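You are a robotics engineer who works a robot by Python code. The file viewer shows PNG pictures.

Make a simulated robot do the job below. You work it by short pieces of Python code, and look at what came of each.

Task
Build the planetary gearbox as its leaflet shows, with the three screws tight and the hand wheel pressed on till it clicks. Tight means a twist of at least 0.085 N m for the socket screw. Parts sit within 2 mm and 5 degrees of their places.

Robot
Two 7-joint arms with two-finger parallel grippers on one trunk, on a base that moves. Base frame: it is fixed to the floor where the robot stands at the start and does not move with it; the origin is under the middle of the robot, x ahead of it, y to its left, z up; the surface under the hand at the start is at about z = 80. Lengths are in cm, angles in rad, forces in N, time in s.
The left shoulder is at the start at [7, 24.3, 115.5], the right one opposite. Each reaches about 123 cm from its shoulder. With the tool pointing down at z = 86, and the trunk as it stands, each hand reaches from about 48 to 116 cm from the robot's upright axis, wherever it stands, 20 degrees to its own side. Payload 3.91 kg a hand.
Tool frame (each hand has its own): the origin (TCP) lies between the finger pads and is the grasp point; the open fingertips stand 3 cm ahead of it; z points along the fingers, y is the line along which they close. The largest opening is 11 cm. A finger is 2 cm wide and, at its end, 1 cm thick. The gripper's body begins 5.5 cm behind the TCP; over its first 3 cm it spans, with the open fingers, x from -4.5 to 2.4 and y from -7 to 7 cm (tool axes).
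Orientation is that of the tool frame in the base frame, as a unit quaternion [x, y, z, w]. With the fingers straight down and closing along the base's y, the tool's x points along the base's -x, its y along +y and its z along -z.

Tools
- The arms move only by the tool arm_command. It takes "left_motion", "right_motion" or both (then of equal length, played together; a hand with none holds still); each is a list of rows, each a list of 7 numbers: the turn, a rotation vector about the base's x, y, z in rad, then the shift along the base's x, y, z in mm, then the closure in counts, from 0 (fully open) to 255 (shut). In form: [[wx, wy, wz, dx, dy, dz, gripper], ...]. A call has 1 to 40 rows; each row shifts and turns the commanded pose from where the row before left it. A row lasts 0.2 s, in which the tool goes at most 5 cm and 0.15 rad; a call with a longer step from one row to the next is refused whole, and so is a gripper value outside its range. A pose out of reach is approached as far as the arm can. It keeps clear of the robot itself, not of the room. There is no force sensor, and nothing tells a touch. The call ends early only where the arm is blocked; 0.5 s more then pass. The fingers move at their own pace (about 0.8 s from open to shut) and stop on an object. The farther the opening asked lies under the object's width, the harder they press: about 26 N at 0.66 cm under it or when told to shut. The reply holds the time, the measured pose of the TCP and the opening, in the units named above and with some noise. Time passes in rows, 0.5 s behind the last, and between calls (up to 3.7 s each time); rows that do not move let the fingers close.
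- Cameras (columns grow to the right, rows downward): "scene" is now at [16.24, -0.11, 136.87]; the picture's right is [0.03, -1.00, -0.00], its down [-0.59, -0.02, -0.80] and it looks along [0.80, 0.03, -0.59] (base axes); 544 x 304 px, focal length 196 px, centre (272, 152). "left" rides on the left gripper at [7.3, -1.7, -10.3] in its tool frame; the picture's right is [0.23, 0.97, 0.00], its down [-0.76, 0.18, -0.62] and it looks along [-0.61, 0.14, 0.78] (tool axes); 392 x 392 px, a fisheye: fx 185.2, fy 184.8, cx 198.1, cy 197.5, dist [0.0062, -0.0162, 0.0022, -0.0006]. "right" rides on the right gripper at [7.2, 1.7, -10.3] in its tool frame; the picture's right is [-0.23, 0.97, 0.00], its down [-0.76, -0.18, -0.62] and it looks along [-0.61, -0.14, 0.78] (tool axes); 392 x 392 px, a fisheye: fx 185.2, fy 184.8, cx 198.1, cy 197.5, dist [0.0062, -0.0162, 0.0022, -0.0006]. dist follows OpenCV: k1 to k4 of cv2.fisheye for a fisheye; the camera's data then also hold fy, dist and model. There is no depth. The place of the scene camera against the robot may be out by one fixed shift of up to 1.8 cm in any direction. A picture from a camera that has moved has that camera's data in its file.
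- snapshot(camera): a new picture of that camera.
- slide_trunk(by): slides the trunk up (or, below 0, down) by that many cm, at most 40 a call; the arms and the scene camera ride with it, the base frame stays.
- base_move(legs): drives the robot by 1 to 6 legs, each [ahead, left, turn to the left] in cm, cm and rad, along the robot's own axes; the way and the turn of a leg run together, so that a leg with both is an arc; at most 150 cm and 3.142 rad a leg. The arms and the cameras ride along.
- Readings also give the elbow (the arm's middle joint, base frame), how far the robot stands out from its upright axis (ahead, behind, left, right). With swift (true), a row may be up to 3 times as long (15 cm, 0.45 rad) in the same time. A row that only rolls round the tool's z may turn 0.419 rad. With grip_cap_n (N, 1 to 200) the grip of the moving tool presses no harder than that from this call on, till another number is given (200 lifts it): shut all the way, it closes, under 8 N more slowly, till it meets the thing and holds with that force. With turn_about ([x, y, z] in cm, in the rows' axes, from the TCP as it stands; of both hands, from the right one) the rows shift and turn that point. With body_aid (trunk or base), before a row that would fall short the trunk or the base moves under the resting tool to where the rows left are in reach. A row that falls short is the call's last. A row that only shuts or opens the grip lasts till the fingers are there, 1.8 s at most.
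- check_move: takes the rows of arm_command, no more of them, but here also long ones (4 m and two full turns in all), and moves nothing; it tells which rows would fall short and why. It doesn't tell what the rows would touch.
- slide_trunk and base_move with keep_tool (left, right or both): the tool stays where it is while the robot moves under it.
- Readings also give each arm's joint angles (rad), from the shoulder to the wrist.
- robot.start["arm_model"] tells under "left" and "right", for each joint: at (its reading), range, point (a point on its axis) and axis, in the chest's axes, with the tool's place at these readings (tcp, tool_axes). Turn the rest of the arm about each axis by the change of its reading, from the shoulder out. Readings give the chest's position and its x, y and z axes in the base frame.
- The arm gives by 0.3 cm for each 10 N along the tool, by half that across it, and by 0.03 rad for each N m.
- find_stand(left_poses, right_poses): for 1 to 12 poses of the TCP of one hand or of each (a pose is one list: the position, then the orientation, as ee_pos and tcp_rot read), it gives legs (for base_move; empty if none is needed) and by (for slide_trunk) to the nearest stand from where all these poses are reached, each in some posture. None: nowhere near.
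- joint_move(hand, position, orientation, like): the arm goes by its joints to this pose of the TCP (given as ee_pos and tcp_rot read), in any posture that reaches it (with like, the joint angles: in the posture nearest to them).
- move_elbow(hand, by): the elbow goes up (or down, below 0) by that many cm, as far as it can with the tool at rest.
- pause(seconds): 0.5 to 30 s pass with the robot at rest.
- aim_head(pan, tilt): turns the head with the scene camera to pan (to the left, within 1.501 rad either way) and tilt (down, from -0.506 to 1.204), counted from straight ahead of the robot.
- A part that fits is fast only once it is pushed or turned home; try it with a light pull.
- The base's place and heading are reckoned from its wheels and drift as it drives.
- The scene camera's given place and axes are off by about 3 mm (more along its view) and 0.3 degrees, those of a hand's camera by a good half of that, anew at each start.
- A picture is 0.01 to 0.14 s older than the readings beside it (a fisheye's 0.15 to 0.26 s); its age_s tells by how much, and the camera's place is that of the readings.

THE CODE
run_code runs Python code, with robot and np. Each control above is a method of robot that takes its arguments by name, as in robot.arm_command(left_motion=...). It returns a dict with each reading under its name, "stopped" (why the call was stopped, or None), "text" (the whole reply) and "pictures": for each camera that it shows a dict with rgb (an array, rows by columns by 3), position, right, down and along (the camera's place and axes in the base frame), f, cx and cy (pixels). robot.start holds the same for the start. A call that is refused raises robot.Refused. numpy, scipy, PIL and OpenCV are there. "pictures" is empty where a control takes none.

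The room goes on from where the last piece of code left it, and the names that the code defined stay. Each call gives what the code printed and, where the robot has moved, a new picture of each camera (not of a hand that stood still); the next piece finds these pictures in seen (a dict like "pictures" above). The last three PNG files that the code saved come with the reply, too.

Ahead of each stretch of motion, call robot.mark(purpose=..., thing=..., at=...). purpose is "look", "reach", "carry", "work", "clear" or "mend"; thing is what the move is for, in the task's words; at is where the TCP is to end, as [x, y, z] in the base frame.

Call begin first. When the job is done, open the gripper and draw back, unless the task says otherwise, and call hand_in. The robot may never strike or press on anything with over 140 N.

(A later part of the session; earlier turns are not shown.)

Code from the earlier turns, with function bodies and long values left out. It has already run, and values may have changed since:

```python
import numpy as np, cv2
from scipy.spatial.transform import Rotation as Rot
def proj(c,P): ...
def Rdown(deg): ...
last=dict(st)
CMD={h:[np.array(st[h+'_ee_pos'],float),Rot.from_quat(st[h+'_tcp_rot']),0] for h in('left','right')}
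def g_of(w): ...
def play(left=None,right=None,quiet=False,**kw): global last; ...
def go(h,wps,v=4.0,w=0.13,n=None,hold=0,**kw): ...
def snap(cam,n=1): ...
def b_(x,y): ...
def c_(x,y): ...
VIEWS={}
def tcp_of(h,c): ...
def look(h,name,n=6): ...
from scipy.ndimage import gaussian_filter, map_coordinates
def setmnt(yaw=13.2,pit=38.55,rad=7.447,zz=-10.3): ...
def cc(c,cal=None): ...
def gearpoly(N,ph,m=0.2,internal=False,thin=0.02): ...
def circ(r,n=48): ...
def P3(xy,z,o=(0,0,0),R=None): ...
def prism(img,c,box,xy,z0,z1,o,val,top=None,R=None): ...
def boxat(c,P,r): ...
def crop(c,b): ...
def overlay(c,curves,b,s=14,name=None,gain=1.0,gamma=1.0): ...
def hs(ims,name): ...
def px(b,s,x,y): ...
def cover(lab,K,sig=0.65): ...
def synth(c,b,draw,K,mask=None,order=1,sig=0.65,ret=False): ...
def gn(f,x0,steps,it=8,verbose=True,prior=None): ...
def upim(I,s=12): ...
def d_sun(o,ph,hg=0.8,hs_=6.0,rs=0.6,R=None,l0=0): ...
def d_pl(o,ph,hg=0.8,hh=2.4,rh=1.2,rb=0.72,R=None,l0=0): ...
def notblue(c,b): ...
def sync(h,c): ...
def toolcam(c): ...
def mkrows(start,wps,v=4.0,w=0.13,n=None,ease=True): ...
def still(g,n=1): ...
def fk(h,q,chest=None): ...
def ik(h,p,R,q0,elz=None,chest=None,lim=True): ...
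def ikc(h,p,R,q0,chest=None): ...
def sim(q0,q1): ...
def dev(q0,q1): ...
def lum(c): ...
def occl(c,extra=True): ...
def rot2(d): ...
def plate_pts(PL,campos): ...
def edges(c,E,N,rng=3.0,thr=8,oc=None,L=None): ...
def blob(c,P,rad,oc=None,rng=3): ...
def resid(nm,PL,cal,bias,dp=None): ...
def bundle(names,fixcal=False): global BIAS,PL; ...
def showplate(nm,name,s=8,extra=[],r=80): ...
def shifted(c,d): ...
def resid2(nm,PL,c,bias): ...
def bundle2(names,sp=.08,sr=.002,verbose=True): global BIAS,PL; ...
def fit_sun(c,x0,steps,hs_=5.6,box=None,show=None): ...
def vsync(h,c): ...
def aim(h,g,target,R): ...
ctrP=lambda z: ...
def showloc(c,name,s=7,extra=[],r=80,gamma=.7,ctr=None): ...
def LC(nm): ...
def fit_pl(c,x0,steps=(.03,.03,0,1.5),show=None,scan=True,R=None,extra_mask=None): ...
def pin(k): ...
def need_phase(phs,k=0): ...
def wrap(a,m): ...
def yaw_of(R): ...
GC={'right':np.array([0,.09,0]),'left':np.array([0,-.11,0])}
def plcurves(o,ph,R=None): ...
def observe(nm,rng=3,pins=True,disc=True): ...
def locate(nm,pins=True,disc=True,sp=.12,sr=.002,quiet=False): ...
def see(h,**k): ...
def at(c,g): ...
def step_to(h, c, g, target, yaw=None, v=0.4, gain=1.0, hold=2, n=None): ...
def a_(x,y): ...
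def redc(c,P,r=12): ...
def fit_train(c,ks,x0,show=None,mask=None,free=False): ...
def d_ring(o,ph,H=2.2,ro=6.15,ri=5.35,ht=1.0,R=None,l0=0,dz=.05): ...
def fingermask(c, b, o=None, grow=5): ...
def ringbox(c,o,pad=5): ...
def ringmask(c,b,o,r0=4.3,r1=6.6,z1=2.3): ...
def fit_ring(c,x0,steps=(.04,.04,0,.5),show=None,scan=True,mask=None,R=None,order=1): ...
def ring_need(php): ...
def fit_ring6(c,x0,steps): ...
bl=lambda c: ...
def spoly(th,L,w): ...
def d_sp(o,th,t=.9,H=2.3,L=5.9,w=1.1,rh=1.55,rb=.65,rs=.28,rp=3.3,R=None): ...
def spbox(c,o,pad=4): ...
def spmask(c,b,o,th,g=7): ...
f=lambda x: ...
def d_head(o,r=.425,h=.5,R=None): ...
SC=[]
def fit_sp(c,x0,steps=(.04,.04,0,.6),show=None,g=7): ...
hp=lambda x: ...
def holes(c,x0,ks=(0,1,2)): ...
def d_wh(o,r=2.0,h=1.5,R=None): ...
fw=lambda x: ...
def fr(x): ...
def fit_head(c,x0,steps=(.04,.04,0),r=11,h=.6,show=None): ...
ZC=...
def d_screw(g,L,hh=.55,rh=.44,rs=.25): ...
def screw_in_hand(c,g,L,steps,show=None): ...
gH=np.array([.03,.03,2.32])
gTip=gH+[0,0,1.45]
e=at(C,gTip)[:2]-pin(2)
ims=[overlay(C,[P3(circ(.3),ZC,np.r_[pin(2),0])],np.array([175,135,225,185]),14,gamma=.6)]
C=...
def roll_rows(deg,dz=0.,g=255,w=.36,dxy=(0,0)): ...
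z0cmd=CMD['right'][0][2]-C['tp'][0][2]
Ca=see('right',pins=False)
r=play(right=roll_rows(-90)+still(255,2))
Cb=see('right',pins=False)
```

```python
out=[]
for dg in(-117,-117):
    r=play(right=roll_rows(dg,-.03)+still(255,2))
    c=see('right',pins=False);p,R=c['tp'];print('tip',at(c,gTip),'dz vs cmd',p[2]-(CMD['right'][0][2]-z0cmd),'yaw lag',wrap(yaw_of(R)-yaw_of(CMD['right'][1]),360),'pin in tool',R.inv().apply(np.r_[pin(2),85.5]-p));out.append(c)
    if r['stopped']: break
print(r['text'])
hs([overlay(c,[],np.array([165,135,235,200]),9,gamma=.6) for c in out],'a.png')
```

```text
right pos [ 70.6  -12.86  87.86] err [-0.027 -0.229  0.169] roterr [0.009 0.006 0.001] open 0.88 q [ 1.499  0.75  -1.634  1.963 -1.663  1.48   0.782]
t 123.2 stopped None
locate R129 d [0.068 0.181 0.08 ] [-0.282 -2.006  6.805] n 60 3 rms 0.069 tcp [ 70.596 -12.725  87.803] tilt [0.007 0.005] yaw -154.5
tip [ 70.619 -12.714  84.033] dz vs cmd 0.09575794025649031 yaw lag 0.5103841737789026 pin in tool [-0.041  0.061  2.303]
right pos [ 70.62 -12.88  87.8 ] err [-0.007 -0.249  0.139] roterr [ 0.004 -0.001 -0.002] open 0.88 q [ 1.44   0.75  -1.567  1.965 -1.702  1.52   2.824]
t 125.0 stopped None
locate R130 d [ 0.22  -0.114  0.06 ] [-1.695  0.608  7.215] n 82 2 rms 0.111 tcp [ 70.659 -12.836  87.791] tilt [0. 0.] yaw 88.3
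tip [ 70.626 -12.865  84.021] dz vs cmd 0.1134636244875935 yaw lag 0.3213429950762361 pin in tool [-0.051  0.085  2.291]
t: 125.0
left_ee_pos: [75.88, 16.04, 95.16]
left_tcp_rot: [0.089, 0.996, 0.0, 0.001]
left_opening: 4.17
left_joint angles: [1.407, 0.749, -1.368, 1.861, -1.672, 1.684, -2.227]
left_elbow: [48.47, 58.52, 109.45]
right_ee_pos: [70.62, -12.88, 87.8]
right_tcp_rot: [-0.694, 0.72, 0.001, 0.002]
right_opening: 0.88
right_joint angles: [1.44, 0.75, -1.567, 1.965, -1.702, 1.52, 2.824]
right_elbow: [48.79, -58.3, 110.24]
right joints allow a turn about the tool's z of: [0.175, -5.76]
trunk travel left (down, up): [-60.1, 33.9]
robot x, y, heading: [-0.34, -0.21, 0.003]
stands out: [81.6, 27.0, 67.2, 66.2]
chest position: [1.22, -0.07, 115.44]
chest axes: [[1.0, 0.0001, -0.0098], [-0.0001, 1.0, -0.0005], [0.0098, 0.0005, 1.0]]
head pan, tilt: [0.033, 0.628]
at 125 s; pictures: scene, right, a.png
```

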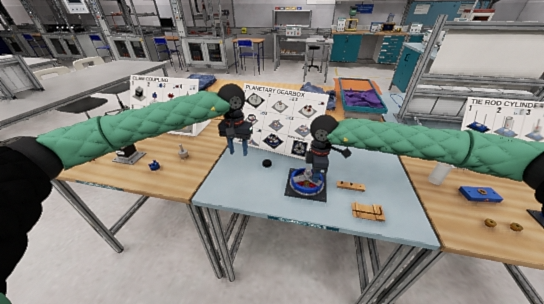

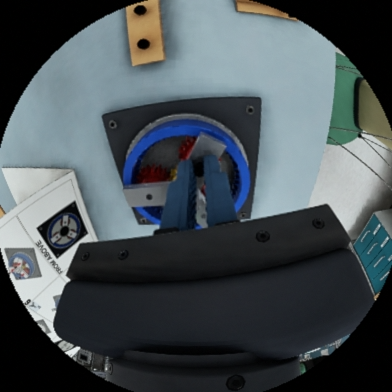

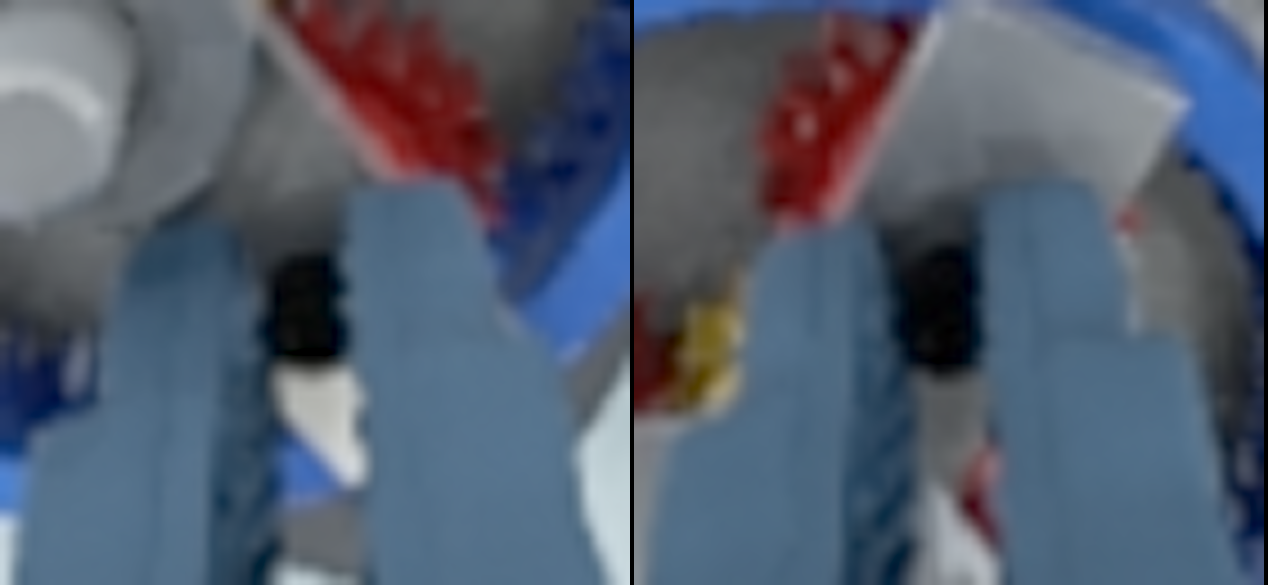

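```python
GO=g_of(1.7)
def back_rows(deg=324,up_=1.4,dn=1.4,dxy=(0,0)):
    return still(GO,1)+[[0,0,0,0,0,up_*5,round(GO)]]*2+roll_rows(deg,0,round(GO),.41,dxy)+[[0,0,0,0,0,-dn*6,round(GO)],[0,0,0,0,0,-dn*4,round(GO)]]
def head_z(c,k,z0,show=None,free=False):
    # head standing on the pin's axis; fit the height of its top
    o=np.r_[pin(k),z0];b=boxat(c,o-[0,0,.3],11);m=fingermask(c,b,grow=3)
    def dr(x):
        def d(lab,c,b):
            q=np.r_[pin(k)+x[1:3],0];prism(lab,c,b,circ(.25,16),ZC,x[0]-.5,q,1,1);prism(lab,c,b,circ(.435,24),x[0]-.5,x[0],q,1,1)
        return d
    f=lambda x:synth(c,b,dr(x),2,m,order=1)
    x=gn(f,[z0,0,0],[.06,.03*free,.03*free],8)
    if show is not None: show+=[upim(np.clip(crop(c,b)*(1+.6*m[...,None]),0,255),14),upim(synth(c,b,dr(x),2,m,1,ret=True)*1.6,14)]
    return x
print(CMD['right'][0])
r=play(right=back_rows(324,1.4,1.25)+still(GO,2))
C=see('right',pins=False);p,R=C['tp'];print('pin in tool',R.inv().apply(np.r_[pin(2),85.5]-p))
sh=[];head_z(C,2,85.5,sh);head_z(C,2,85.5,sh,True);hs(sh,'a.png')
```

```text
[ 70.627 -12.631  87.661]
right pos [ 70.55 -12.8   87.86] err [-0.077 -0.169  0.049] roterr [ 0.001 -0.002 -0.001] open 1.67 q [ 1.557  0.744 -1.703  1.965 -1.648  1.442 -2.819]
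t 129.5 stopped None
locate R131 d [ 0.059 -0.163  0.2  ] [-0.943  3.446  0.614] n 82 2 rms 0.089 tcp [ 70.658 -12.84   87.902] tilt [-0.003  0.001] yaw 52.0
pin in tool [-0.001  0.103  2.402]
fit [85.551  0.     0.   ] rms 7.79
fit [85.914 -0.139 -0.113] rms 6.47
at 130 s; pictures: scene, right, a.png
```

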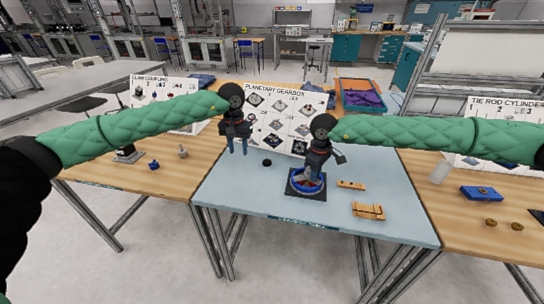

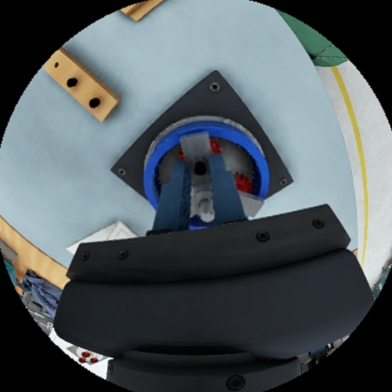

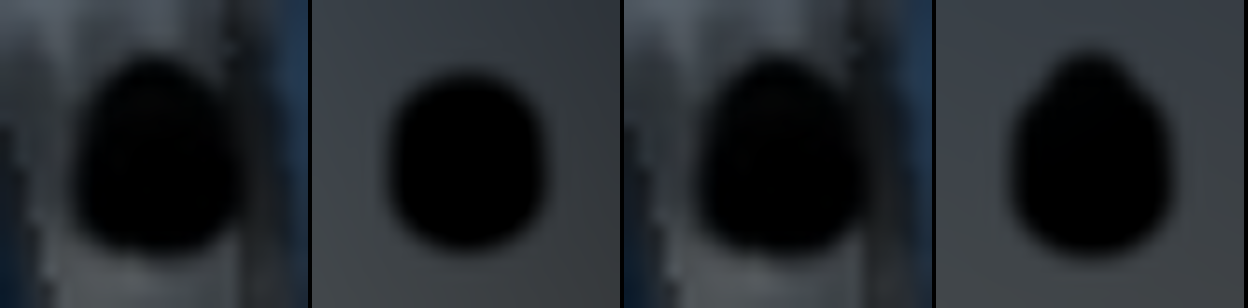

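```python
def far_edge_z(c,k):
    # height of the head's top from its far edge, the head being on the pin's axis
    o=np.r_[pin(k),85.4];u=(o-c['position'])[:2];u/=np.linalg.norm(u);zs=np.arange(84.6,86.6,.01);v=[]
    for s in(-.1,0,.1):
        P=np.c_[np.tile(pin(k)+u*.425*np.sqrt(1-(s/.425)**2)+s*np.array([-u[1],u[0]]),(len(zs),1)),zs];uv=proj(c,P);v.append(map_coordinates(lum(c),[uv[:,1],uv[:,0]],order=3))
    v=np.mean(v,0);lo=v[:60].min();i0=v[:60].argmin();j=i0+np.argmax(v[i0:]>lo+12);hi=v[j:j+35].max();j=i0+np.argmax(v[i0:]>(lo+hi)/2)
    return round(float(zs[j]),3)
print('head',far_edge_z(C,2),[far_edge_z(LC(n),2) for n in('R126','R127','R128','R129','R130')])
STK=[]
def stroke(k,y0,deg=324,dz=-.08,press=-.08,dxy=(0,0)):
    rows=[[0,0,0,dxy[0]*10,dxy[1]*10,0,255]]+still(255,1)+[[0,0,0,0,0,press*10,255]]+roll_rows(-deg,dz,255,.36)+still(255,3)
    r=play(right=rows,quiet=True);c=see('right',pins=False,quiet=True);p,R=c['tp']
    d=dict(k=k,z=round(p[2],3),lag=round(wrap(yaw_of(R)-yaw_of(CMD['right'][1]),360),2),lagenc=round(wrap(yaw_of(cc(VIEWS[c['name']])['tp'][1])-yaw_of(CMD['right'][1]),360),2),head=far_edge_z(c,k),open=r['right_opening'],pin=R.inv().apply(np.r_[pin(k),85.4]-p)[:2],stopped=r['stopped'],name=c['name']);STK.append(d);print('end  ',d)
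    return c
def regrip(k,deg=324,zup=.16):
    r=play(right=back_rows(deg,1.4,1.4-zup)+still(GO,2),quiet=True);c=see('right',pins=False,quiet=True);p,R=c['tp']
    print('start',c['name'],'z %.3f'%p[2],'head',far_edge_z(c,k),'pin',R.inv().apply(np.r_[pin(k),85.4]-p)[:2],r['stopped'],'q7',r['right_joint angles'][6]);return c
ims=[]
for i in range(2):
    c=stroke(2,52);C=regrip(2);ims.append(overlay(C,[],np.array([180,150,220,190]),14,gamma=.6))
hs(ims,'a.png')
```

```text
head 85.65 [85.78, 85.76, 85.63, 85.63, 85.72]
end   {'k': 2, 'z': np.float64(87.805), 'lag': np.float64(-0.22), 'lagenc': np.float64(-0.24), 'head': 85.62, 'open': 0.86, 'pin': array([-0.027,  0.063]), 'stopped': None, 'name': 'R132'}
start R133 z 87.785 head 85.65 pin [-0.073  0.103] None q7 -2.82
end   {'k': 2, 'z': np.float64(87.726), 'lag': np.float64(-0.2), 'lagenc': np.float64(-0.27), 'head': 85.5, 'open': 0.9, 'pin': array([-0.101,  0.064]), 'stopped': None, 'name': 'R134'}
start R135 z 87.647 head 85.51 pin [-0.046  0.068] None q7 -2.82
at 149 s; pictures: scene, a.png
```

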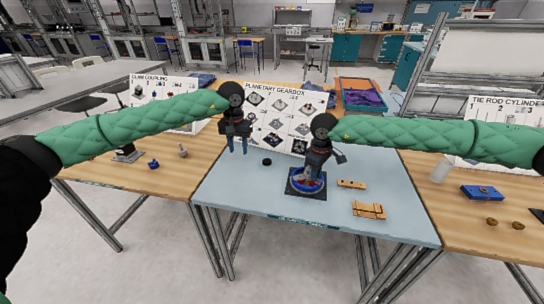

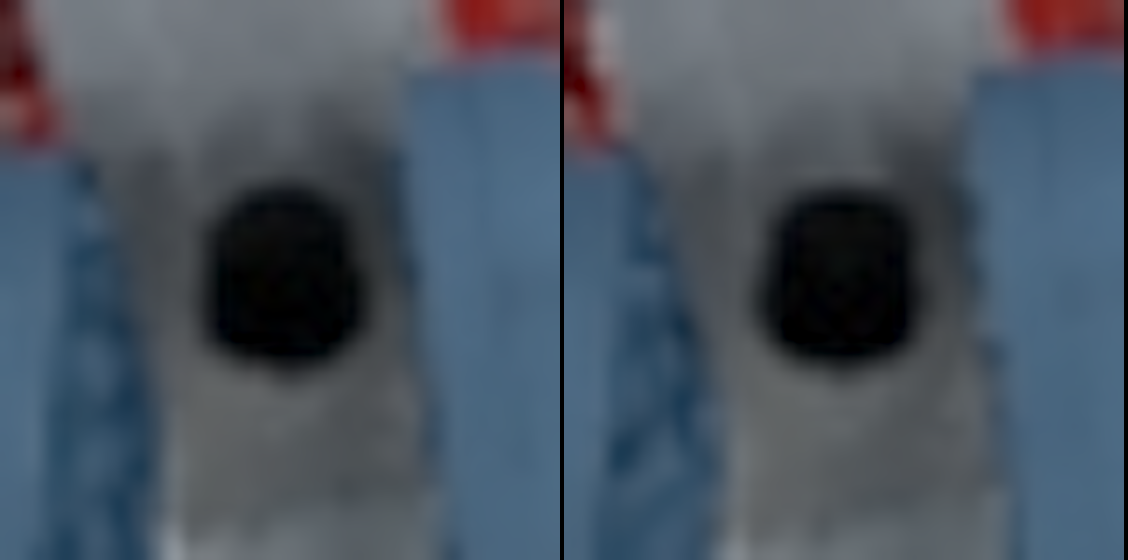

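```python
def stroke(k,deg=324,dz=-.06,press=-.05,d0=(0,0,0),hold=3):
    rows=[[0,0,0,d0[0]*10,d0[1]*10,d0[2]*10,round(GO)]] if np.any(d0) else []
    rows+=still(255,2)+[[0,0,0,0,0,press*10,255]]+roll_rows(-deg,dz,255,.36)+still(255,hold)
    r=play(right=rows,quiet=True);c=see('right',pins=False,quiet=True);p,R=c['tp']
    d=dict(k=k,z=float(round(p[2],3)),lag=float(round(wrap(yaw_of(R)-yaw_of(CMD['right'][1]),360),2)),lagenc=float(round(wrap(yaw_of(cc(VIEWS[c['name']])['tp'][1])-yaw_of(CMD['right'][1]),360),2)),head=far_edge_z(c,k),open=r['right_opening'],pin=R.inv().apply(np.r_[pin(k),85.4]-p)[:2],stopped=r['stopped'],name=c['name']);STK.append(d);print('end  ',d)
    return c
ims=[]
c=stroke(2,d0=(0,0,.17));C=regrip(2,zup=.12);ims.append(overlay(C,[],np.array([180,150,220,190]),14,gamma=.6))
c=stroke(2);ims.append(overlay(c,[],np.array([180,150,220,190]),14,gamma=.6))
hs(ims,'a.png')
```

```text
end   {'k': 2, 'z': 87.731, 'lag': -0.14, 'lagenc': -0.2, 'head': 85.43, 'open': 0.82, 'pin': array([-0.066,  0.063]), 'stopped': None, 'name': 'R136'}
start R137 z 87.903 head 85.45 pin [-0.094  0.067] None q7 -2.82
end   {'k': 2, 'z': 87.864, 'lag': -0.02, 'lagenc': -0.03, 'head': 85.4, 'open': 0.86, 'pin': array([-0.082,  0.057]), 'stopped': None, 'name': 'R138'}
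at 164 s; pictures: scene, right, a.png
```

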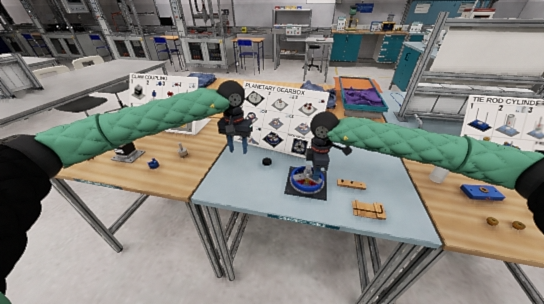

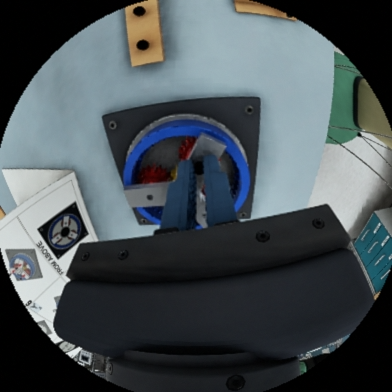

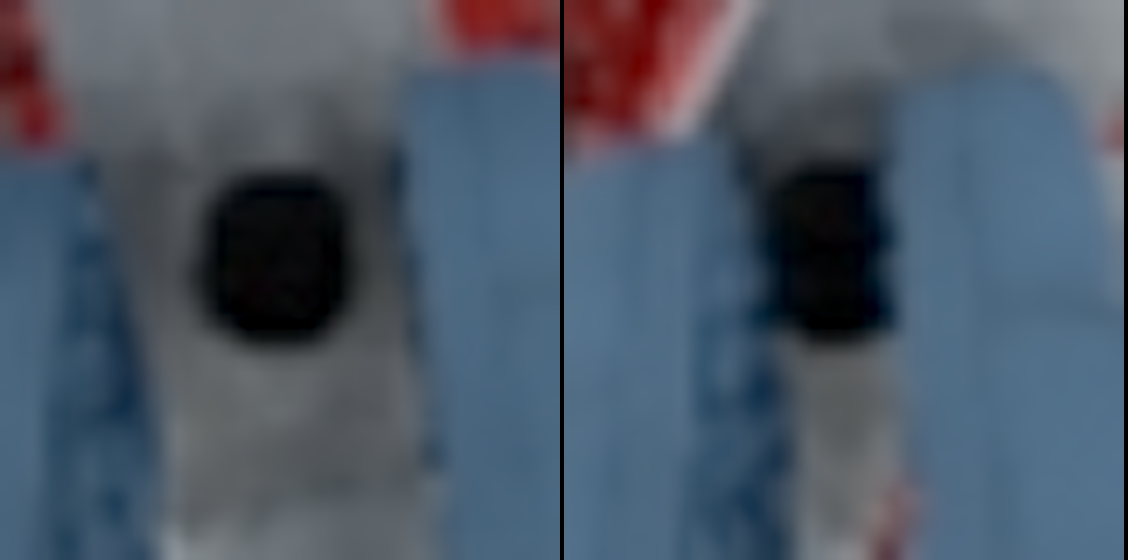

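```python
GC['right']=np.array([-.06,.06,0])
def multi(h,wps,yaws,v=3.5,w=.15,hold=0):
    # like go, for long rolls: yaws are unwrapped degrees, the first one is the present one
    P=[CMD[h][0]]+[np.array(q[0],float) for q in wps];out=[]
    for i,q in enumerate(wps):
        m=max(int(np.ceil(abs(yaws[i+1]-yaws[i])/60)),1)
        for j in range(1,m+1): out.append((P[i]+(P[i+1]-P[i])*j/m,Rdown(yaws[i]+(yaws[i+1]-yaws[i])*j/m),q[1])+tuple(q[2:]))
    rows=mkrows(CMD[h],out,v,w);return rows+still(rows[-1][6],hold)
def to_screw(c,j,yend):
    G=g_of(2.0);robot.mark(purpose='clear',thing='screw',at=[float(v) for v in c['tp'][0]+[0,0,3.2]])
    CMD['right'][0]=c['tp'][0].copy()
    play(right=still(G,1)+[[0,0,0,0,0,12,round(G)],[0,0,0,0,0,20,round(G)]]+roll_rows(30-yend-100,0,round(G),.41),quiet=True)
    tr=aim('right',GC['right'],[SC[j][0],SC[j][1],84.55],Rdown(30))
    robot.mark(purpose='reach',thing='screw',at=[float(v) for v in tr])
    r=play(right=multi('right',[(tr+[0,1,5.5],G),(tr+[0,0,1.6],G,2)],[-70,15,30],hold=3))
    c=see('right',pins=False);x=fit_head(c,SC[j][:3]);print('head',x,SC[j][:3]);p,R=c['tp']
    e=(x-at(c,GC['right']))[:2];print('off',e)
    r=go('right',[(CMD['right'][0]+np.r_[e*.75,84.57-p[2]],Rdown(30),G)],v=.6,hold=3,quiet=True)
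    c=see('right',pins=False);x=fit_head(c,x);p,R=c['tp'];g=R.inv().apply(x-p);print('in tool',g);return c,g
C,g=to_screw(c,1,-272)
overlay(C,[],np.array([165,135,235,205]),10,'a.png',gamma=.6);
```

```text
right pos [ 71.52 -27.32  86.11] err [-0.114  0.089 -0.04 ] roterr [-0.001  0.004 -0.002] open 1.96 q [ 1.447  0.97  -1.6    1.958 -1.695  1.473 -2.667]
t 170.8 stopped None
locate R139 d [ 0.002 -0.445  0.097] [ 0.121  0.351 -0.363] n 52 1 rms 0.052 tcp [ 71.464 -27.516  86.276] tilt [-0. -0.] yaw 29.9
head [ 71.711 -27.441  82.234] [ 71.656 -27.327  82.234]
off [ 0.225 -0.007]
locate R140 d [-0.043 -0.196  0.193] [ 0.153 -0.85   2.239] n 48 1 rms 0.059 tcp [ 71.679 -27.45   84.641] tilt [-0.  0.] yaw 29.9
in tool [-0.04  -0.008  2.407]
at 172 s; pictures: scene, right, a.png
```

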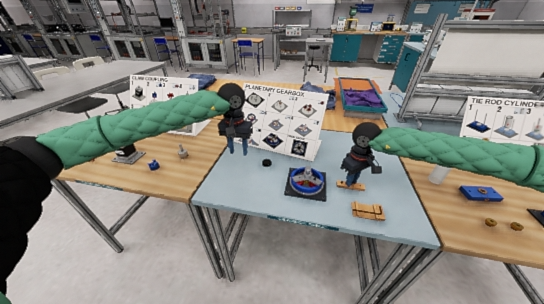

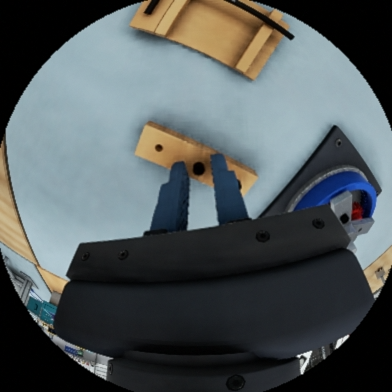

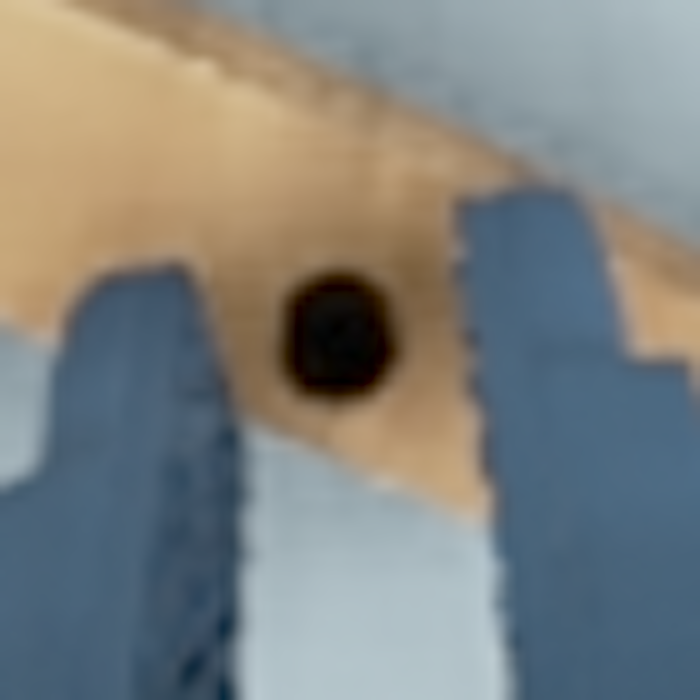

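```python
def fetch_insert(C,g,k,y0,approach):
    global gH,gTip
    p,R=C['tp'];d_=R.apply(np.r_[(g-GC['right'])[:2]*.6,0])
    r=play(right=mkrows(CMD['right'],[(CMD['right'][0]+d_,Rdown(30),CMD['right'][2])],n=1)+still(255,3),quiet=True);print('open',r['right_opening'])
    if not .6<r['right_opening']<1.0: return None
    gH=np.array([-.02,.04,2.36]);gTip=gH+[0,0,1.45]
    tr=aim('right',gH,np.r_[pin(k),ZC+2.4],Rdown(y0))
    robot.mark(purpose='carry',thing='screw',at=[float(v) for v in tr-[0,0,1.5]])
    p0=CMD['right'][0]
    r=play(right=multi('right',[(p0+[0,0,1.8],255,.6),(p0+[0,3,6.5],255,3)]+[(tr+a,255,3) for a in approach]+[(tr,255,1.2)],[30,30,30]+[y0]*len(approach)+[y0],hold=3),quiet=True)
    c=see('right',pins=False);x=screw_in_hand(c,gH,.87,[.04,0,0,.1]);gH[0]=np.clip((x[0]+gH[0])/2,-.12,.1);gTip=gH+[0,0,1.45]
    CMD['right'][0]=c['tp'][0].copy();return centre_insert(c,k,y0)
def centre_insert(c,k,y0):
    for zt in(.38,.25,.18):
        e=at(c,gTip)[:2]-pin(k);print('tip',at(c,gTip),e)
        if np.linalg.norm(e)<.065: break
        step_to('right',c,gTip,np.r_[pin(k),ZC+zt],gain=.65 if np.linalg.norm(e)<.3 else .75,n=1,hold=3);c=see('right',pins=False,quiet=True)
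    e=at(c,gTip)[:2]-pin(k);print('tip',at(c,gTip),e)
    if np.linalg.norm(e)<.075:
        p0=CMD['right'][0]-np.r_[e*.4,0];z=at(c,gTip)[2]
        r=go('right',[(p0+[0,0,ZC-.72-z],Rdown(y0),255,.18)],hold=3,quiet=True)
        c=see('right',pins=False);print('in',at(c,gTip),'cmd',ZC-.72,'head',far_edge_z(c,k))
    return c
C=fetch_insert(C,g,0,26,[np.array([0,-3,1.8])])
overlay(C,[P3(circ(.3),ZC,np.r_[pin(0),0])],np.array([165,135,235,205]),10,'a.png',gamma=.6);
```

```text
open 0.89
locate R141 d [-0.03  -0.03   0.163] [ 0.076  0.709 -0.387] n 70 4 rms 0.067 tcp [ 75.892 -10.831  89.521] tilt [-0.002  0.002] yaw 25.8
fit [-0.032  0.04   2.36   1.043] rms 9.90
tip [ 75.889 -10.793  85.711] [-0.069  0.07 ]
tip [ 75.906 -10.962  85.197] [-0.052 -0.099]
tip [ 75.93  -10.919  84.98 ] [-0.028 -0.055]
tip [ 75.93  -10.919  84.98 ] [-0.028 -0.055]
locate R144 d [ 0.009 -0.163 -0.056] [-0.898  1.606  1.184] n 69 4 rms 0.066 tcp [ 75.982 -10.919  87.906] tilt [-0.     0.002] yaw 25.8
in [ 75.978 -10.872  84.096] cmd 84.05 head 85.71
at 181 s; pictures: scene, right, a.png
```

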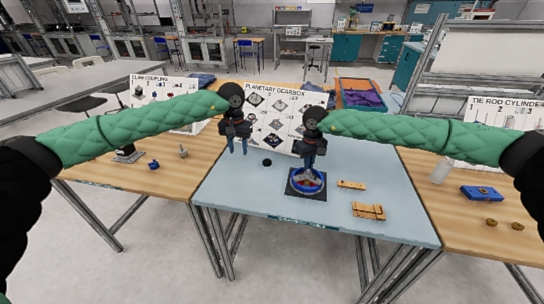

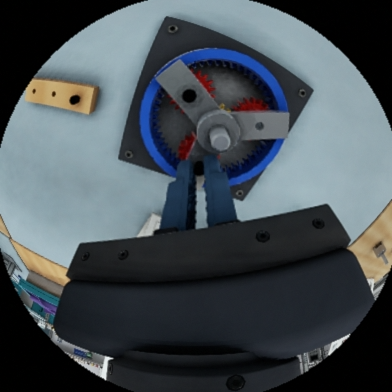

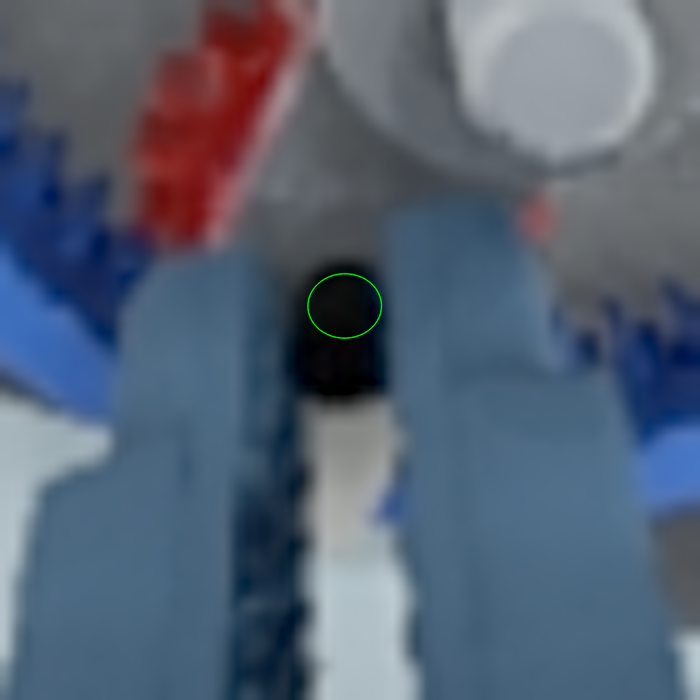

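```python
def first_stroke(k,deg):
    robot.mark(purpose='work',thing='screw',at=[float(v) for v in np.r_[pin(k),87.8]])
    r=play(right=[[0,0,0,0,0,-1.0,255]]+roll_rows(-deg,-.05,255,.36)+still(255,3),quiet=True);c=see('right',pins=False,quiet=True);p,R=c['tp']
    print('first',c['name'],'z %.3f'%p[2],'lag %.2f'%wrap(yaw_of(R)-yaw_of(CMD['right'][1]),360),'head',far_edge_z(c,k),R.inv().apply(np.r_[pin(k),85.4]-p)[:2],r['stopped'],r['right_opening'],r['right_joint angles']);return c
c=first_stroke(0,250)
C=regrip(0,250,zup=.12)
for i in range(2):
    e=(pin(0)-at(C,GC['right']+[0,0,2.4])[:2]);dz=87.85-C['tp'][0][2]
    d0=np.r_[e*.5 if np.linalg.norm(e)>.1 else [0,0],dz if abs(dz)>.09 else 0]
    c=stroke(0,250,dz=-.05,d0=d0);C=regrip(0,250,zup=.11)
overlay(C,[],np.array([165,135,235,205]),10,'a.png',gamma=.6);
```

```text
first R145 z 87.828 lag -0.22 head 85.72 [0.041 0.054] None 0.88 [1.332, 0.665, -1.405, 1.824, -1.751, 1.628, 1.911]
start R146 z 87.872 head 85.63 pin [-0.053  0.081] None q7 -2.433
end   {'k': 0, 'z': 87.791, 'lag': -0.13, 'lagenc': -0.19, 'head': 85.66, 'open': 0.83, 'pin': array([0.026, 0.05 ]), 'stopped': None, 'name': 'R147'}
start R148 z 87.934 head 85.52 pin [-0.181  0.08 ] None q7 -2.435
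end   {'k': 0, 'z': 87.85, 'lag': 0.02, 'lagenc': -0.3, 'head': 85.51, 'open': 0.83, 'pin': array([-0.01 ,  0.061]), 'stopped': None, 'name': 'R149'}
start R150 z 88.047 head 85.46 pin [0.069 0.031] None q7 -2.438
at 206 s; pictures: scene, right, a.png
```

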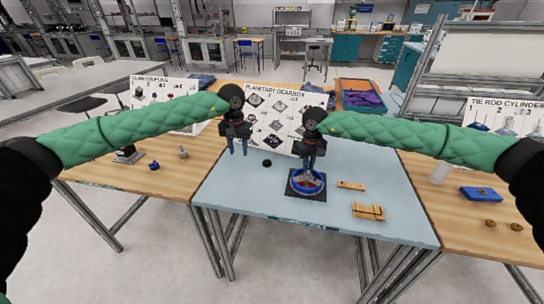

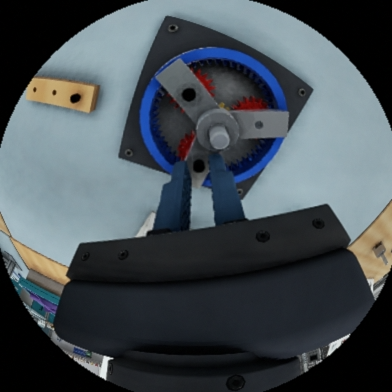

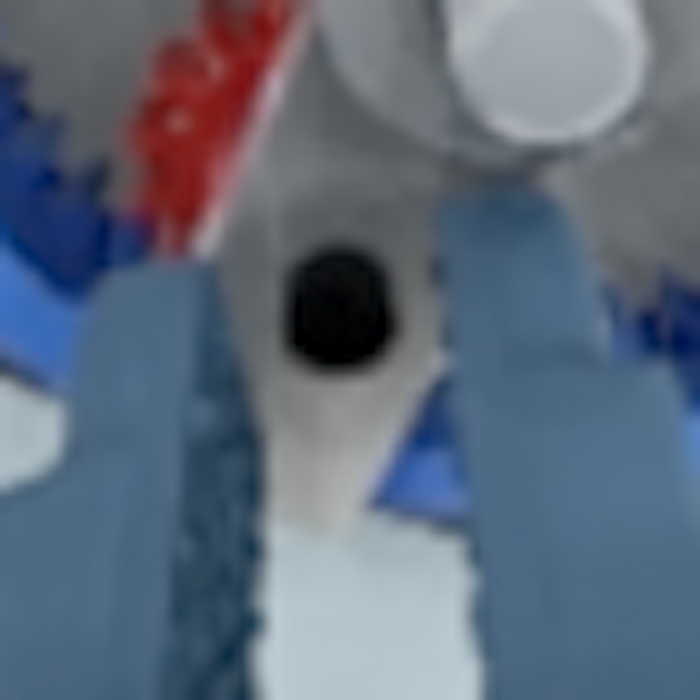

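```python
print(last['right_elbow'])
def corr(C,k,zt=87.85):
    e=(pin(k)-at(C,GC['right']+[0,0,2.4])[:2]);dz=zt-C['tp'][0][2]
    return np.r_[e*.45 if np.linalg.norm(e)>.11 else [0,0],dz*.7 if abs(dz)>.09 else 0]
c=stroke(0,250,dz=-.05,d0=corr(C,0));C=regrip(0,250,zup=.09)
c=stroke(0,250,dz=-.05,d0=corr(C,0));C=regrip(0,250,zup=.09)
print(last['right_elbow'])
print('first screw as seen now',[far_edge_z(LC(n),2) for n in('R146','R148','R150',C['name'])])
overlay(C,[],np.array([165,75,275,205]),8,'a.png',gamma=.6);
```

```text
[51.44, -55.18, 109.53]
end   {'k': 0, 'z': 87.887, 'lag': -0.16, 'lagenc': -0.39, 'head': 85.56, 'open': 0.87, 'pin': array([0.037, 0.065]), 'stopped': None, 'name': 'R151'}
start R152 z 87.922 head 85.39 pin [-0.004  0.014] None q7 -2.442
end   {'k': 0, 'z': 87.847, 'lag': -0.21, 'lagenc': -0.33, 'head': 85.42, 'open': 0.87, 'pin': array([0.039, 0.062]), 'stopped': None, 'name': 'R153'}
start R154 z 87.946 head 85.32 pin [-0.09   0.133] None q7 -2.445
[50.96, -54.82, 108.99]
first screw as seen now [85.39, 85.36, 85.31, 85.41]
at 223 s; pictures: scene, a.png
```

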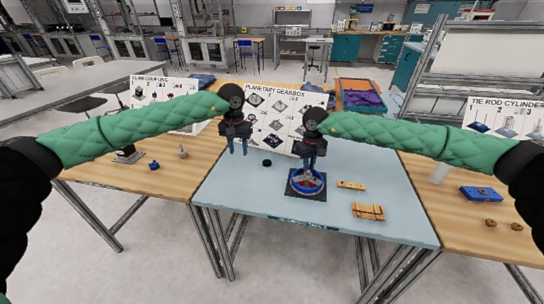

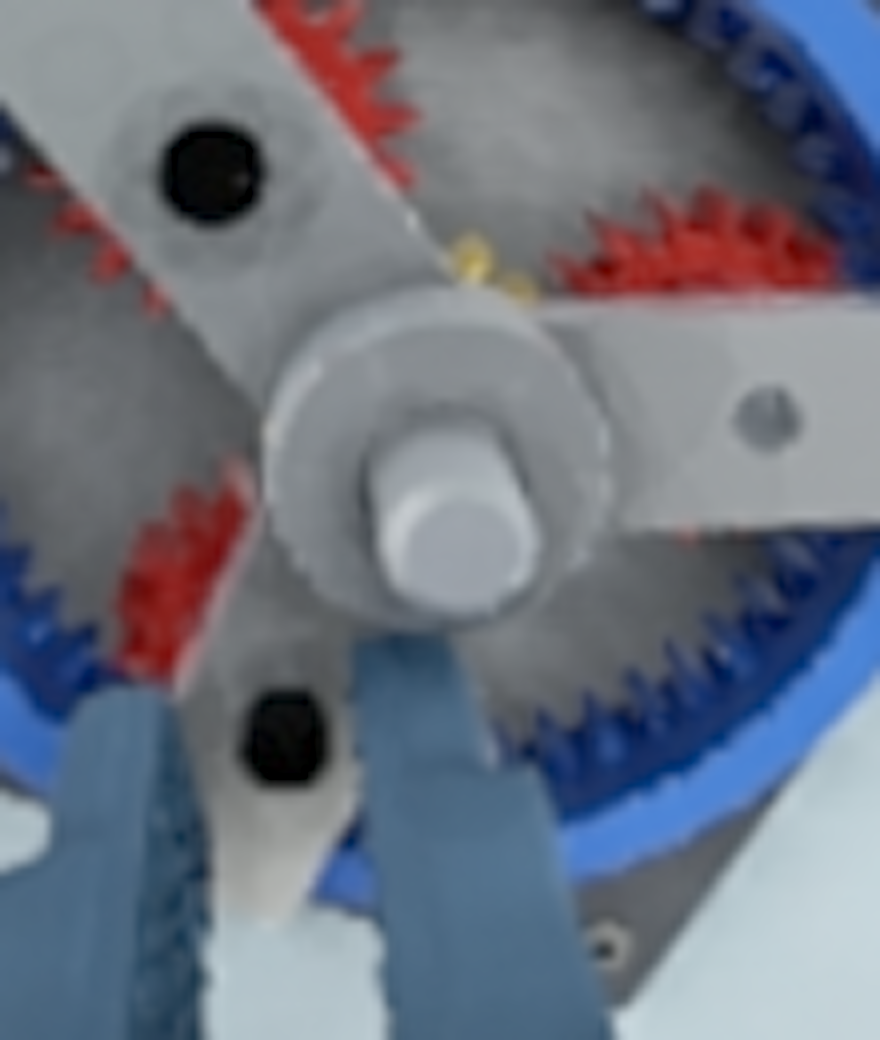

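```python
def socket_view(c,k,n=24,z=85.27,half=.7,px_=420,lo=None,hi=None):
    cs=snap(c['hand'],n);d=dict(c);d['rgb']=cs['rgb'];g=(np.arange(px_)+.5)/px_*2*half-half
    X=pin(k)[0]-g[:,None]+0*g[None,:];Y=pin(k)[1]-g[None,:]+0*g[:,None];uv=proj(d,np.stack([X,Y,np.full_like(X,z)],-1))
    V=map_coordinates(lum(d),[uv[...,1],uv[...,0]],order=3);m=np.hypot(g[:,None],g[None,:])<.28
    lo=V[m].min()-.5 if lo is None else lo;hi=V[m].max()+3 if hi is None else hi;print('range',lo,hi)
    return (np.clip((V-lo)/(hi-lo),0,1)*255).astype(np.uint8)[...,None].repeat(3,2)
hs([socket_view(C,2),socket_view(C,0)],'a.png')
cs=snap('right',24);b=boxat(C,np.r_[pin(2),85.27],8);print(lum(cs)[b[1]:b[3],b[0]:b[2]].round(0).astype(int))
```

```text
range -0.0766757062800762 14.33570874609032
range -1.7116467695452378 5.016723221567299
[[94 93 85 84 86 88 88 86 85 85 84 83 80 79 80 88]
 [93 92 85 87 86 81 75 67 64 66 72 81 81 84 81 81]
 [90 88 83 84 67 44 32 25 23 24 32 45 58 79 77 76]
 [88 87 78 63 33  9  1  1  0  0  2  9 22 46 69 76]
 [88 84 64 30  4  0  1  2  2  1  1  0  1 17 47 79]
 [86 72 34  3  0  1  1  1  1  1  1  1  1  1 29 76]
 [82 62 21  0  1  1  1  1  1  1  1  1  1  0 20 62]
 [70 49 14  0  1  1  1  1  1  1  1  1  1  0 12 46]
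 [63 40  9  0  1  1  1  1  1  1  1  3  4  1  7 38]
 [62 38  8  1  1  1  1  1  1  1  1  6 11  2 10 43]
 [71 45 11  0  1  1  1  1  1  1  1  3  4  0 22 62]
 [80 55 19  0  0  1  1  1  1  1  1  1  0  0 25 68]
 [81 66 38 11  0  1  1  1  1  1  1  1  1 11 38 73]
 [80 74 58 34  9  1  1  1  1  1  1  2 13 35 61 73]
 [79 75 69 57 36 26 11  4  4  5 12 25 42 61 66 69]
 [80 76 72 72 70 63 41 32 30 33 42 57 70 73 69 70]]
at 223 s; pictures: a.png
```

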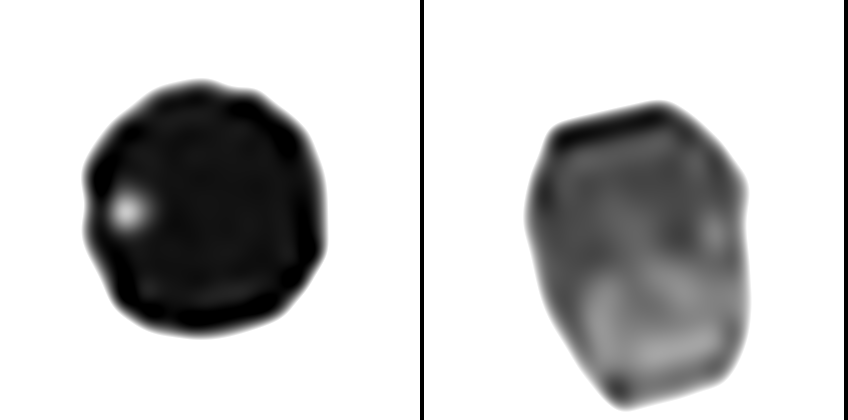

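```python
c=stroke(0,250,dz=-.04,d0=corr(C,0))
```

```text
end   {'k': 0, 'z': 87.857, 'lag': 0.41, 'lagenc': 0.33, 'head': 85.39, 'open': 0.78, 'pin': array([-0.064,  0.058]), 'stopped': None, 'name': 'R155'}
at 227 s; pictures: scene, right
```

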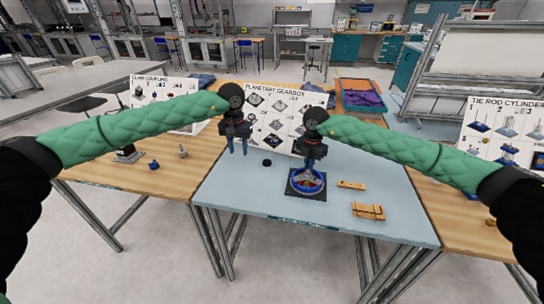

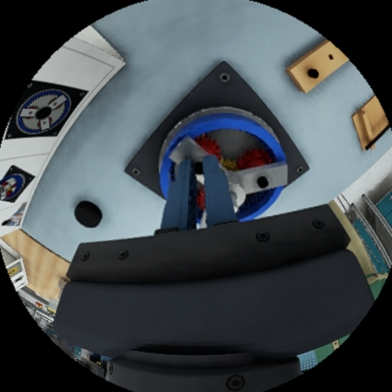

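```python
def to_screw(c,j,yend):
    G=g_of(2.0);robot.mark(purpose='clear',thing='screw',at=[float(v) for v in c['tp'][0]+[0,0,3.6]])
    CMD['right'][0]=c['tp'][0].copy()
    play(right=still(GO,1)+[[0,0,0,0,0,14,round(GO)],[0,0,0,0,0,22,round(GO)]]+roll_rows(30-yend-100,0,round(G),.41),quiet=True)
    tr=aim('right',GC['right'],[SC[j][0],SC[j][1],84.55],Rdown(30))
    robot.mark(purpose='reach',thing='screw',at=[float(v) for v in tr])
    r=play(right=multi('right',[(tr+[0,1,6],G),(tr+[0,0,1.6],G,2)],[-70,15,30],hold=3))
    c=see('right',pins=False);x=fit_head(c,SC[j][:3]);print('head',x,SC[j][:3]);p,R=c['tp']
    e=(x-at(c,GC['right']))[:2];print('off',e)
    r=go('right',[(CMD['right'][0]+np.r_[e*.75,84.57-p[2]],Rdown(30),G)],v=.6,hold=3,quiet=True)
    c=see('right',pins=False);x=fit_head(c,x);p,R=c['tp'];g=R.inv().apply(x-p);print('in tool',g);return c,g
C,g=to_screw(c,0,-224)
ims=[overlay(C,[],np.array([165,135,235,205]),10,gamma=.6)]
if np.linalg.norm((g-GC['right'])[:2])<.25 and abs(g[2]-2.35)<.15:
    C=fetch_insert(C,g,1,-33,[np.array([0,-3,2.6])])
    ims.append(overlay(C,[P3(circ(.3),ZC,np.r_[pin(1),0])],np.array([165,135,235,205]),10,gamma=.6))
hs(ims,'a.png')
```

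```text
right pos [ 72.13 -24.06  86.25] err [-0.129 -0.081  0.1  ] roterr [-0.002 -0.001  0.   ] open 2.01 q [ 1.351  0.911 -1.48   1.944 -1.738  1.539 -2.635]
t 234.2 stopped None
locate R156 d [-0.004 -0.183  0.074] [-1.549 -0.583  0.535] n 62 1 rms 0.138 tcp [ 72.149 -24.067  86.191] tilt [-0.003 -0.001] yaw 30.1
head [ 72.313 -23.921  82.23 ] [ 72.281 -23.897  82.23 ]
off [0.142 0.064]
locate R157 d [-0.037 -0.15   0.007] [-2.764 -0.319 -0.159] n 62 1 rms 0.099 tcp [ 72.321 -23.908  84.677] tilt [-0.004 -0.001] yaw 30.0
in tool [-0.002 -0.037  2.447]
open 0.89
locate R158 d [ 0.034 -0.038 -0.06 ] [ 7.276  1.303 -0.424] n 75 3 rms 0.121 tcp [71.532 -6.97  89.621] tilt [0.004 0.006] yaw -32.7
fit [-0.028  0.04   2.36   1.061] rms 10.15
tip [71.551 -6.935 85.811] [-0.054  0.226]
tip [71.473 -7.227 85.151] [-0.132 -0.067]
tip [71.564 -7.174 85.019] [-0.04  -0.013]
tip [71.564 -7.174 85.019] [-0.04  -0.013]
locate R161 d [-0.026 -0.112  0.053] [ 7.557  1.753 -0.87 ] n 76 3 rms 0.101 tcp [71.58  -7.261 87.926] tilt [0.004 0.005] yaw -32.7
in [71.601 -7.226 84.116] cmd 84.05 head 85.83
at 246 s; pictures: scene, right, a.png
```

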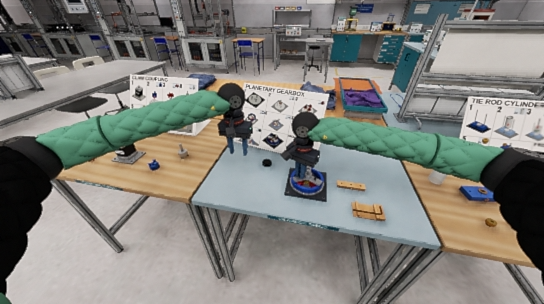

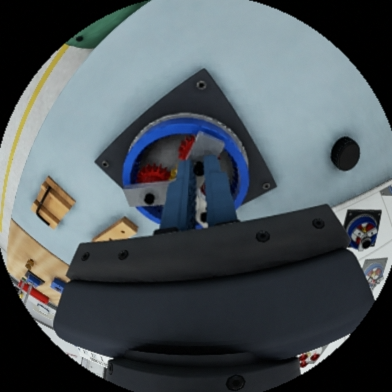

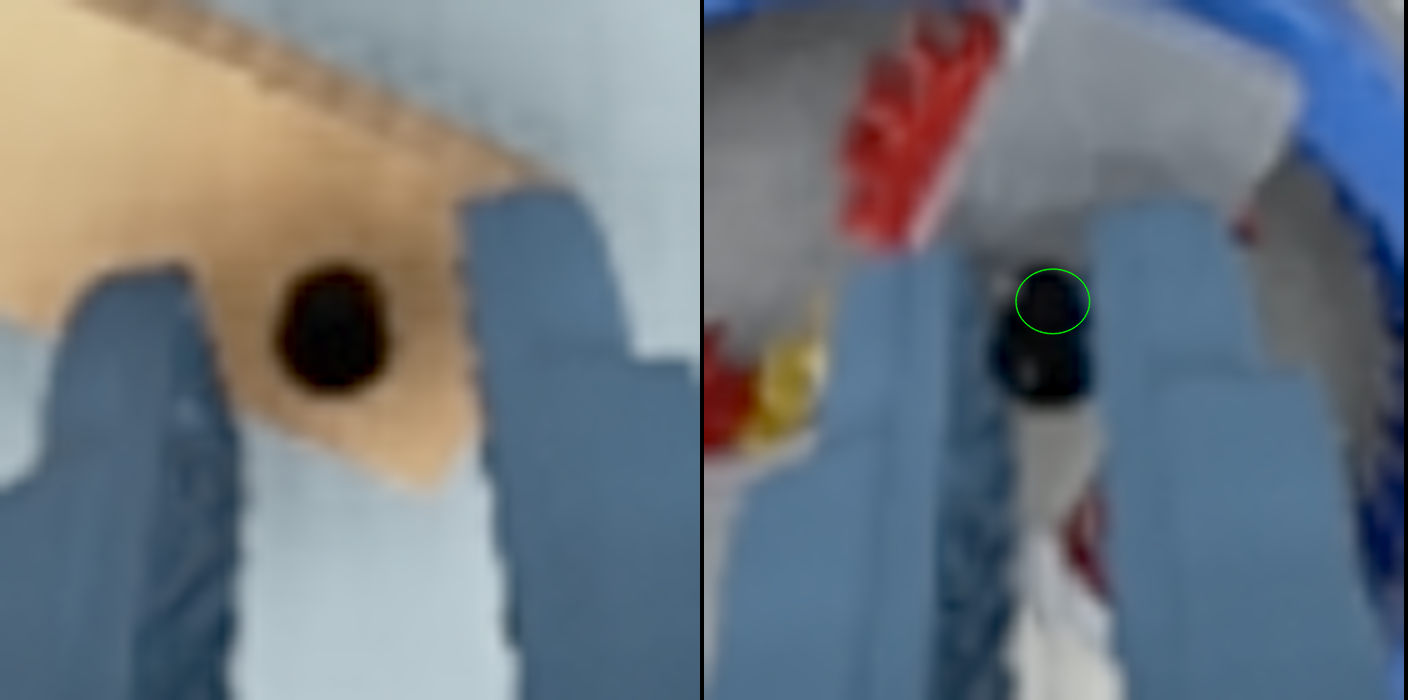

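```python
c=first_stroke(1,238)
for i in range(4):
    C=regrip(1,238,zup=.1)
    c=stroke(1,238,dz=-.05,d0=corr(C,1))
    if STK[-1]['lag']>.25 or STK[-1]['stopped']: break
print(last['right_elbow'],last['right_joint angles'])
overlay(c,[],np.array([165,135,235,205]),10,'a.png',gamma=.6);
```

```text
first R162 z 87.820 lag 0.48 head 85.61 [-0.058  0.058] None 0.85 [1.127, 0.593, -1.176, 1.913, -1.89, 1.803, 2.787]
start R163 z 87.711 head 85.75 pin [-0.03   0.159] None q7 -1.309
end   {'k': 1, 'z': 87.81, 'lag': 0.04, 'lagenc': 0.05, 'head': 85.56, 'open': 0.87, 'pin': array([-0.068,  0.042]), 'stopped': None, 'name': 'R164'}
start R165 z 87.927 head 85.66 pin [-0.046  0.219] None q7 -1.311
end   {'k': 1, 'z': 87.806, 'lag': 0.29, 'lagenc': -0.03, 'head': 85.45, 'open': 0.89, 'pin': array([-0.058,  0.035]), 'stopped': None, 'name': 'R166'}
[50.02, -52.02, 97.29] [1.147, 0.599, -1.199, 1.911, -1.873, 1.787, 2.801]
at 266 s; pictures: scene, right, a.png
```

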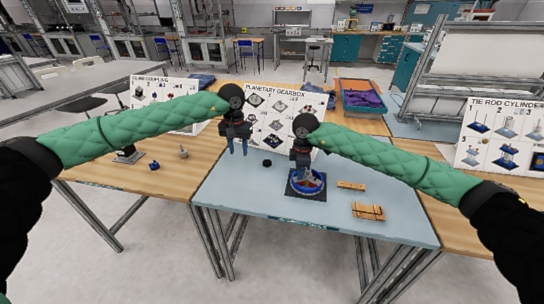

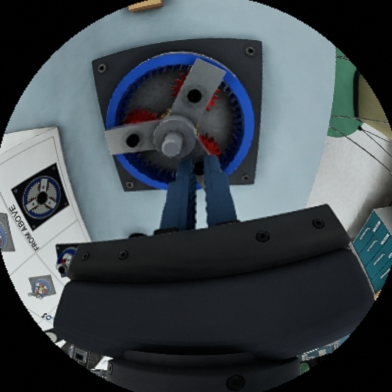

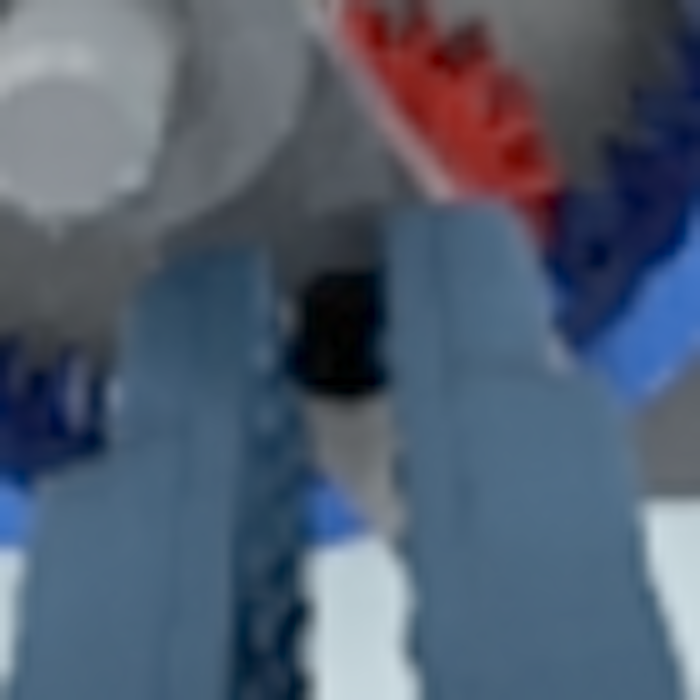

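```python
for i in range(3):
    C=regrip(1,238,zup=.1)
    c=stroke(1,238,dz=-.05,d0=corr(C,1),hold=5)
    print('   q7',last['right_joint angles'][6],'elbow',last['right_elbow'],'tcp yaw lag',round(wrap(yaw_of(Rot.from_quat(last['right_tcp_rot']))-yaw_of(CMD['right'][1]),360),2))
    if (STK[-1]['lag']>.4 and STK[-1]['lagenc']>.35) or STK[-1]['stopped']: break
overlay(c,[],np.array([165,135,235,205]),10,'a.png',gamma=.6);
```

```text
start R167 z 87.960 head 85.58 pin [-0.038  0.049] None q7 -1.312
end   {'k': 1, 'z': 87.871, 'lag': 0.23, 'lagenc': 0.12, 'head': 85.42, 'open': 0.88, 'pin': array([-0.084,  0.057]), 'stopped': None, 'name': 'R168'}
   q7 2.791 elbow [49.92, -51.49, 96.77] tcp yaw lag 0.03
start R169 z 87.904 head 85.56 pin [0.013 0.092] None q7 -1.318
end   {'k': 1, 'z': 87.912, 'lag': 0.07, 'lagenc': 0.07, 'head': 85.37, 'open': 0.75, 'pin': array([-0.081,  0.037]), 'stopped': None, 'name': 'R170'}
   q7 2.808 elbow [50.52, -51.87, 98.4] tcp yaw lag 0.03
start R171 z 87.941 head 85.44 pin [-0.081 -0.067] None q7 -1.316
end   {'k': 1, 'z': 87.865, 'lag': 0.45, 'lagenc': 0.52, 'head': 85.32, 'open': 0.8, 'pin': array([-0.114,  0.05 ]), 'stopped': None, 'name': 'R172'}
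   q7 2.794 elbow [50.14, -52.01, 98.01] tcp yaw lag 0.35
at 291 s; pictures: scene, a.png
```

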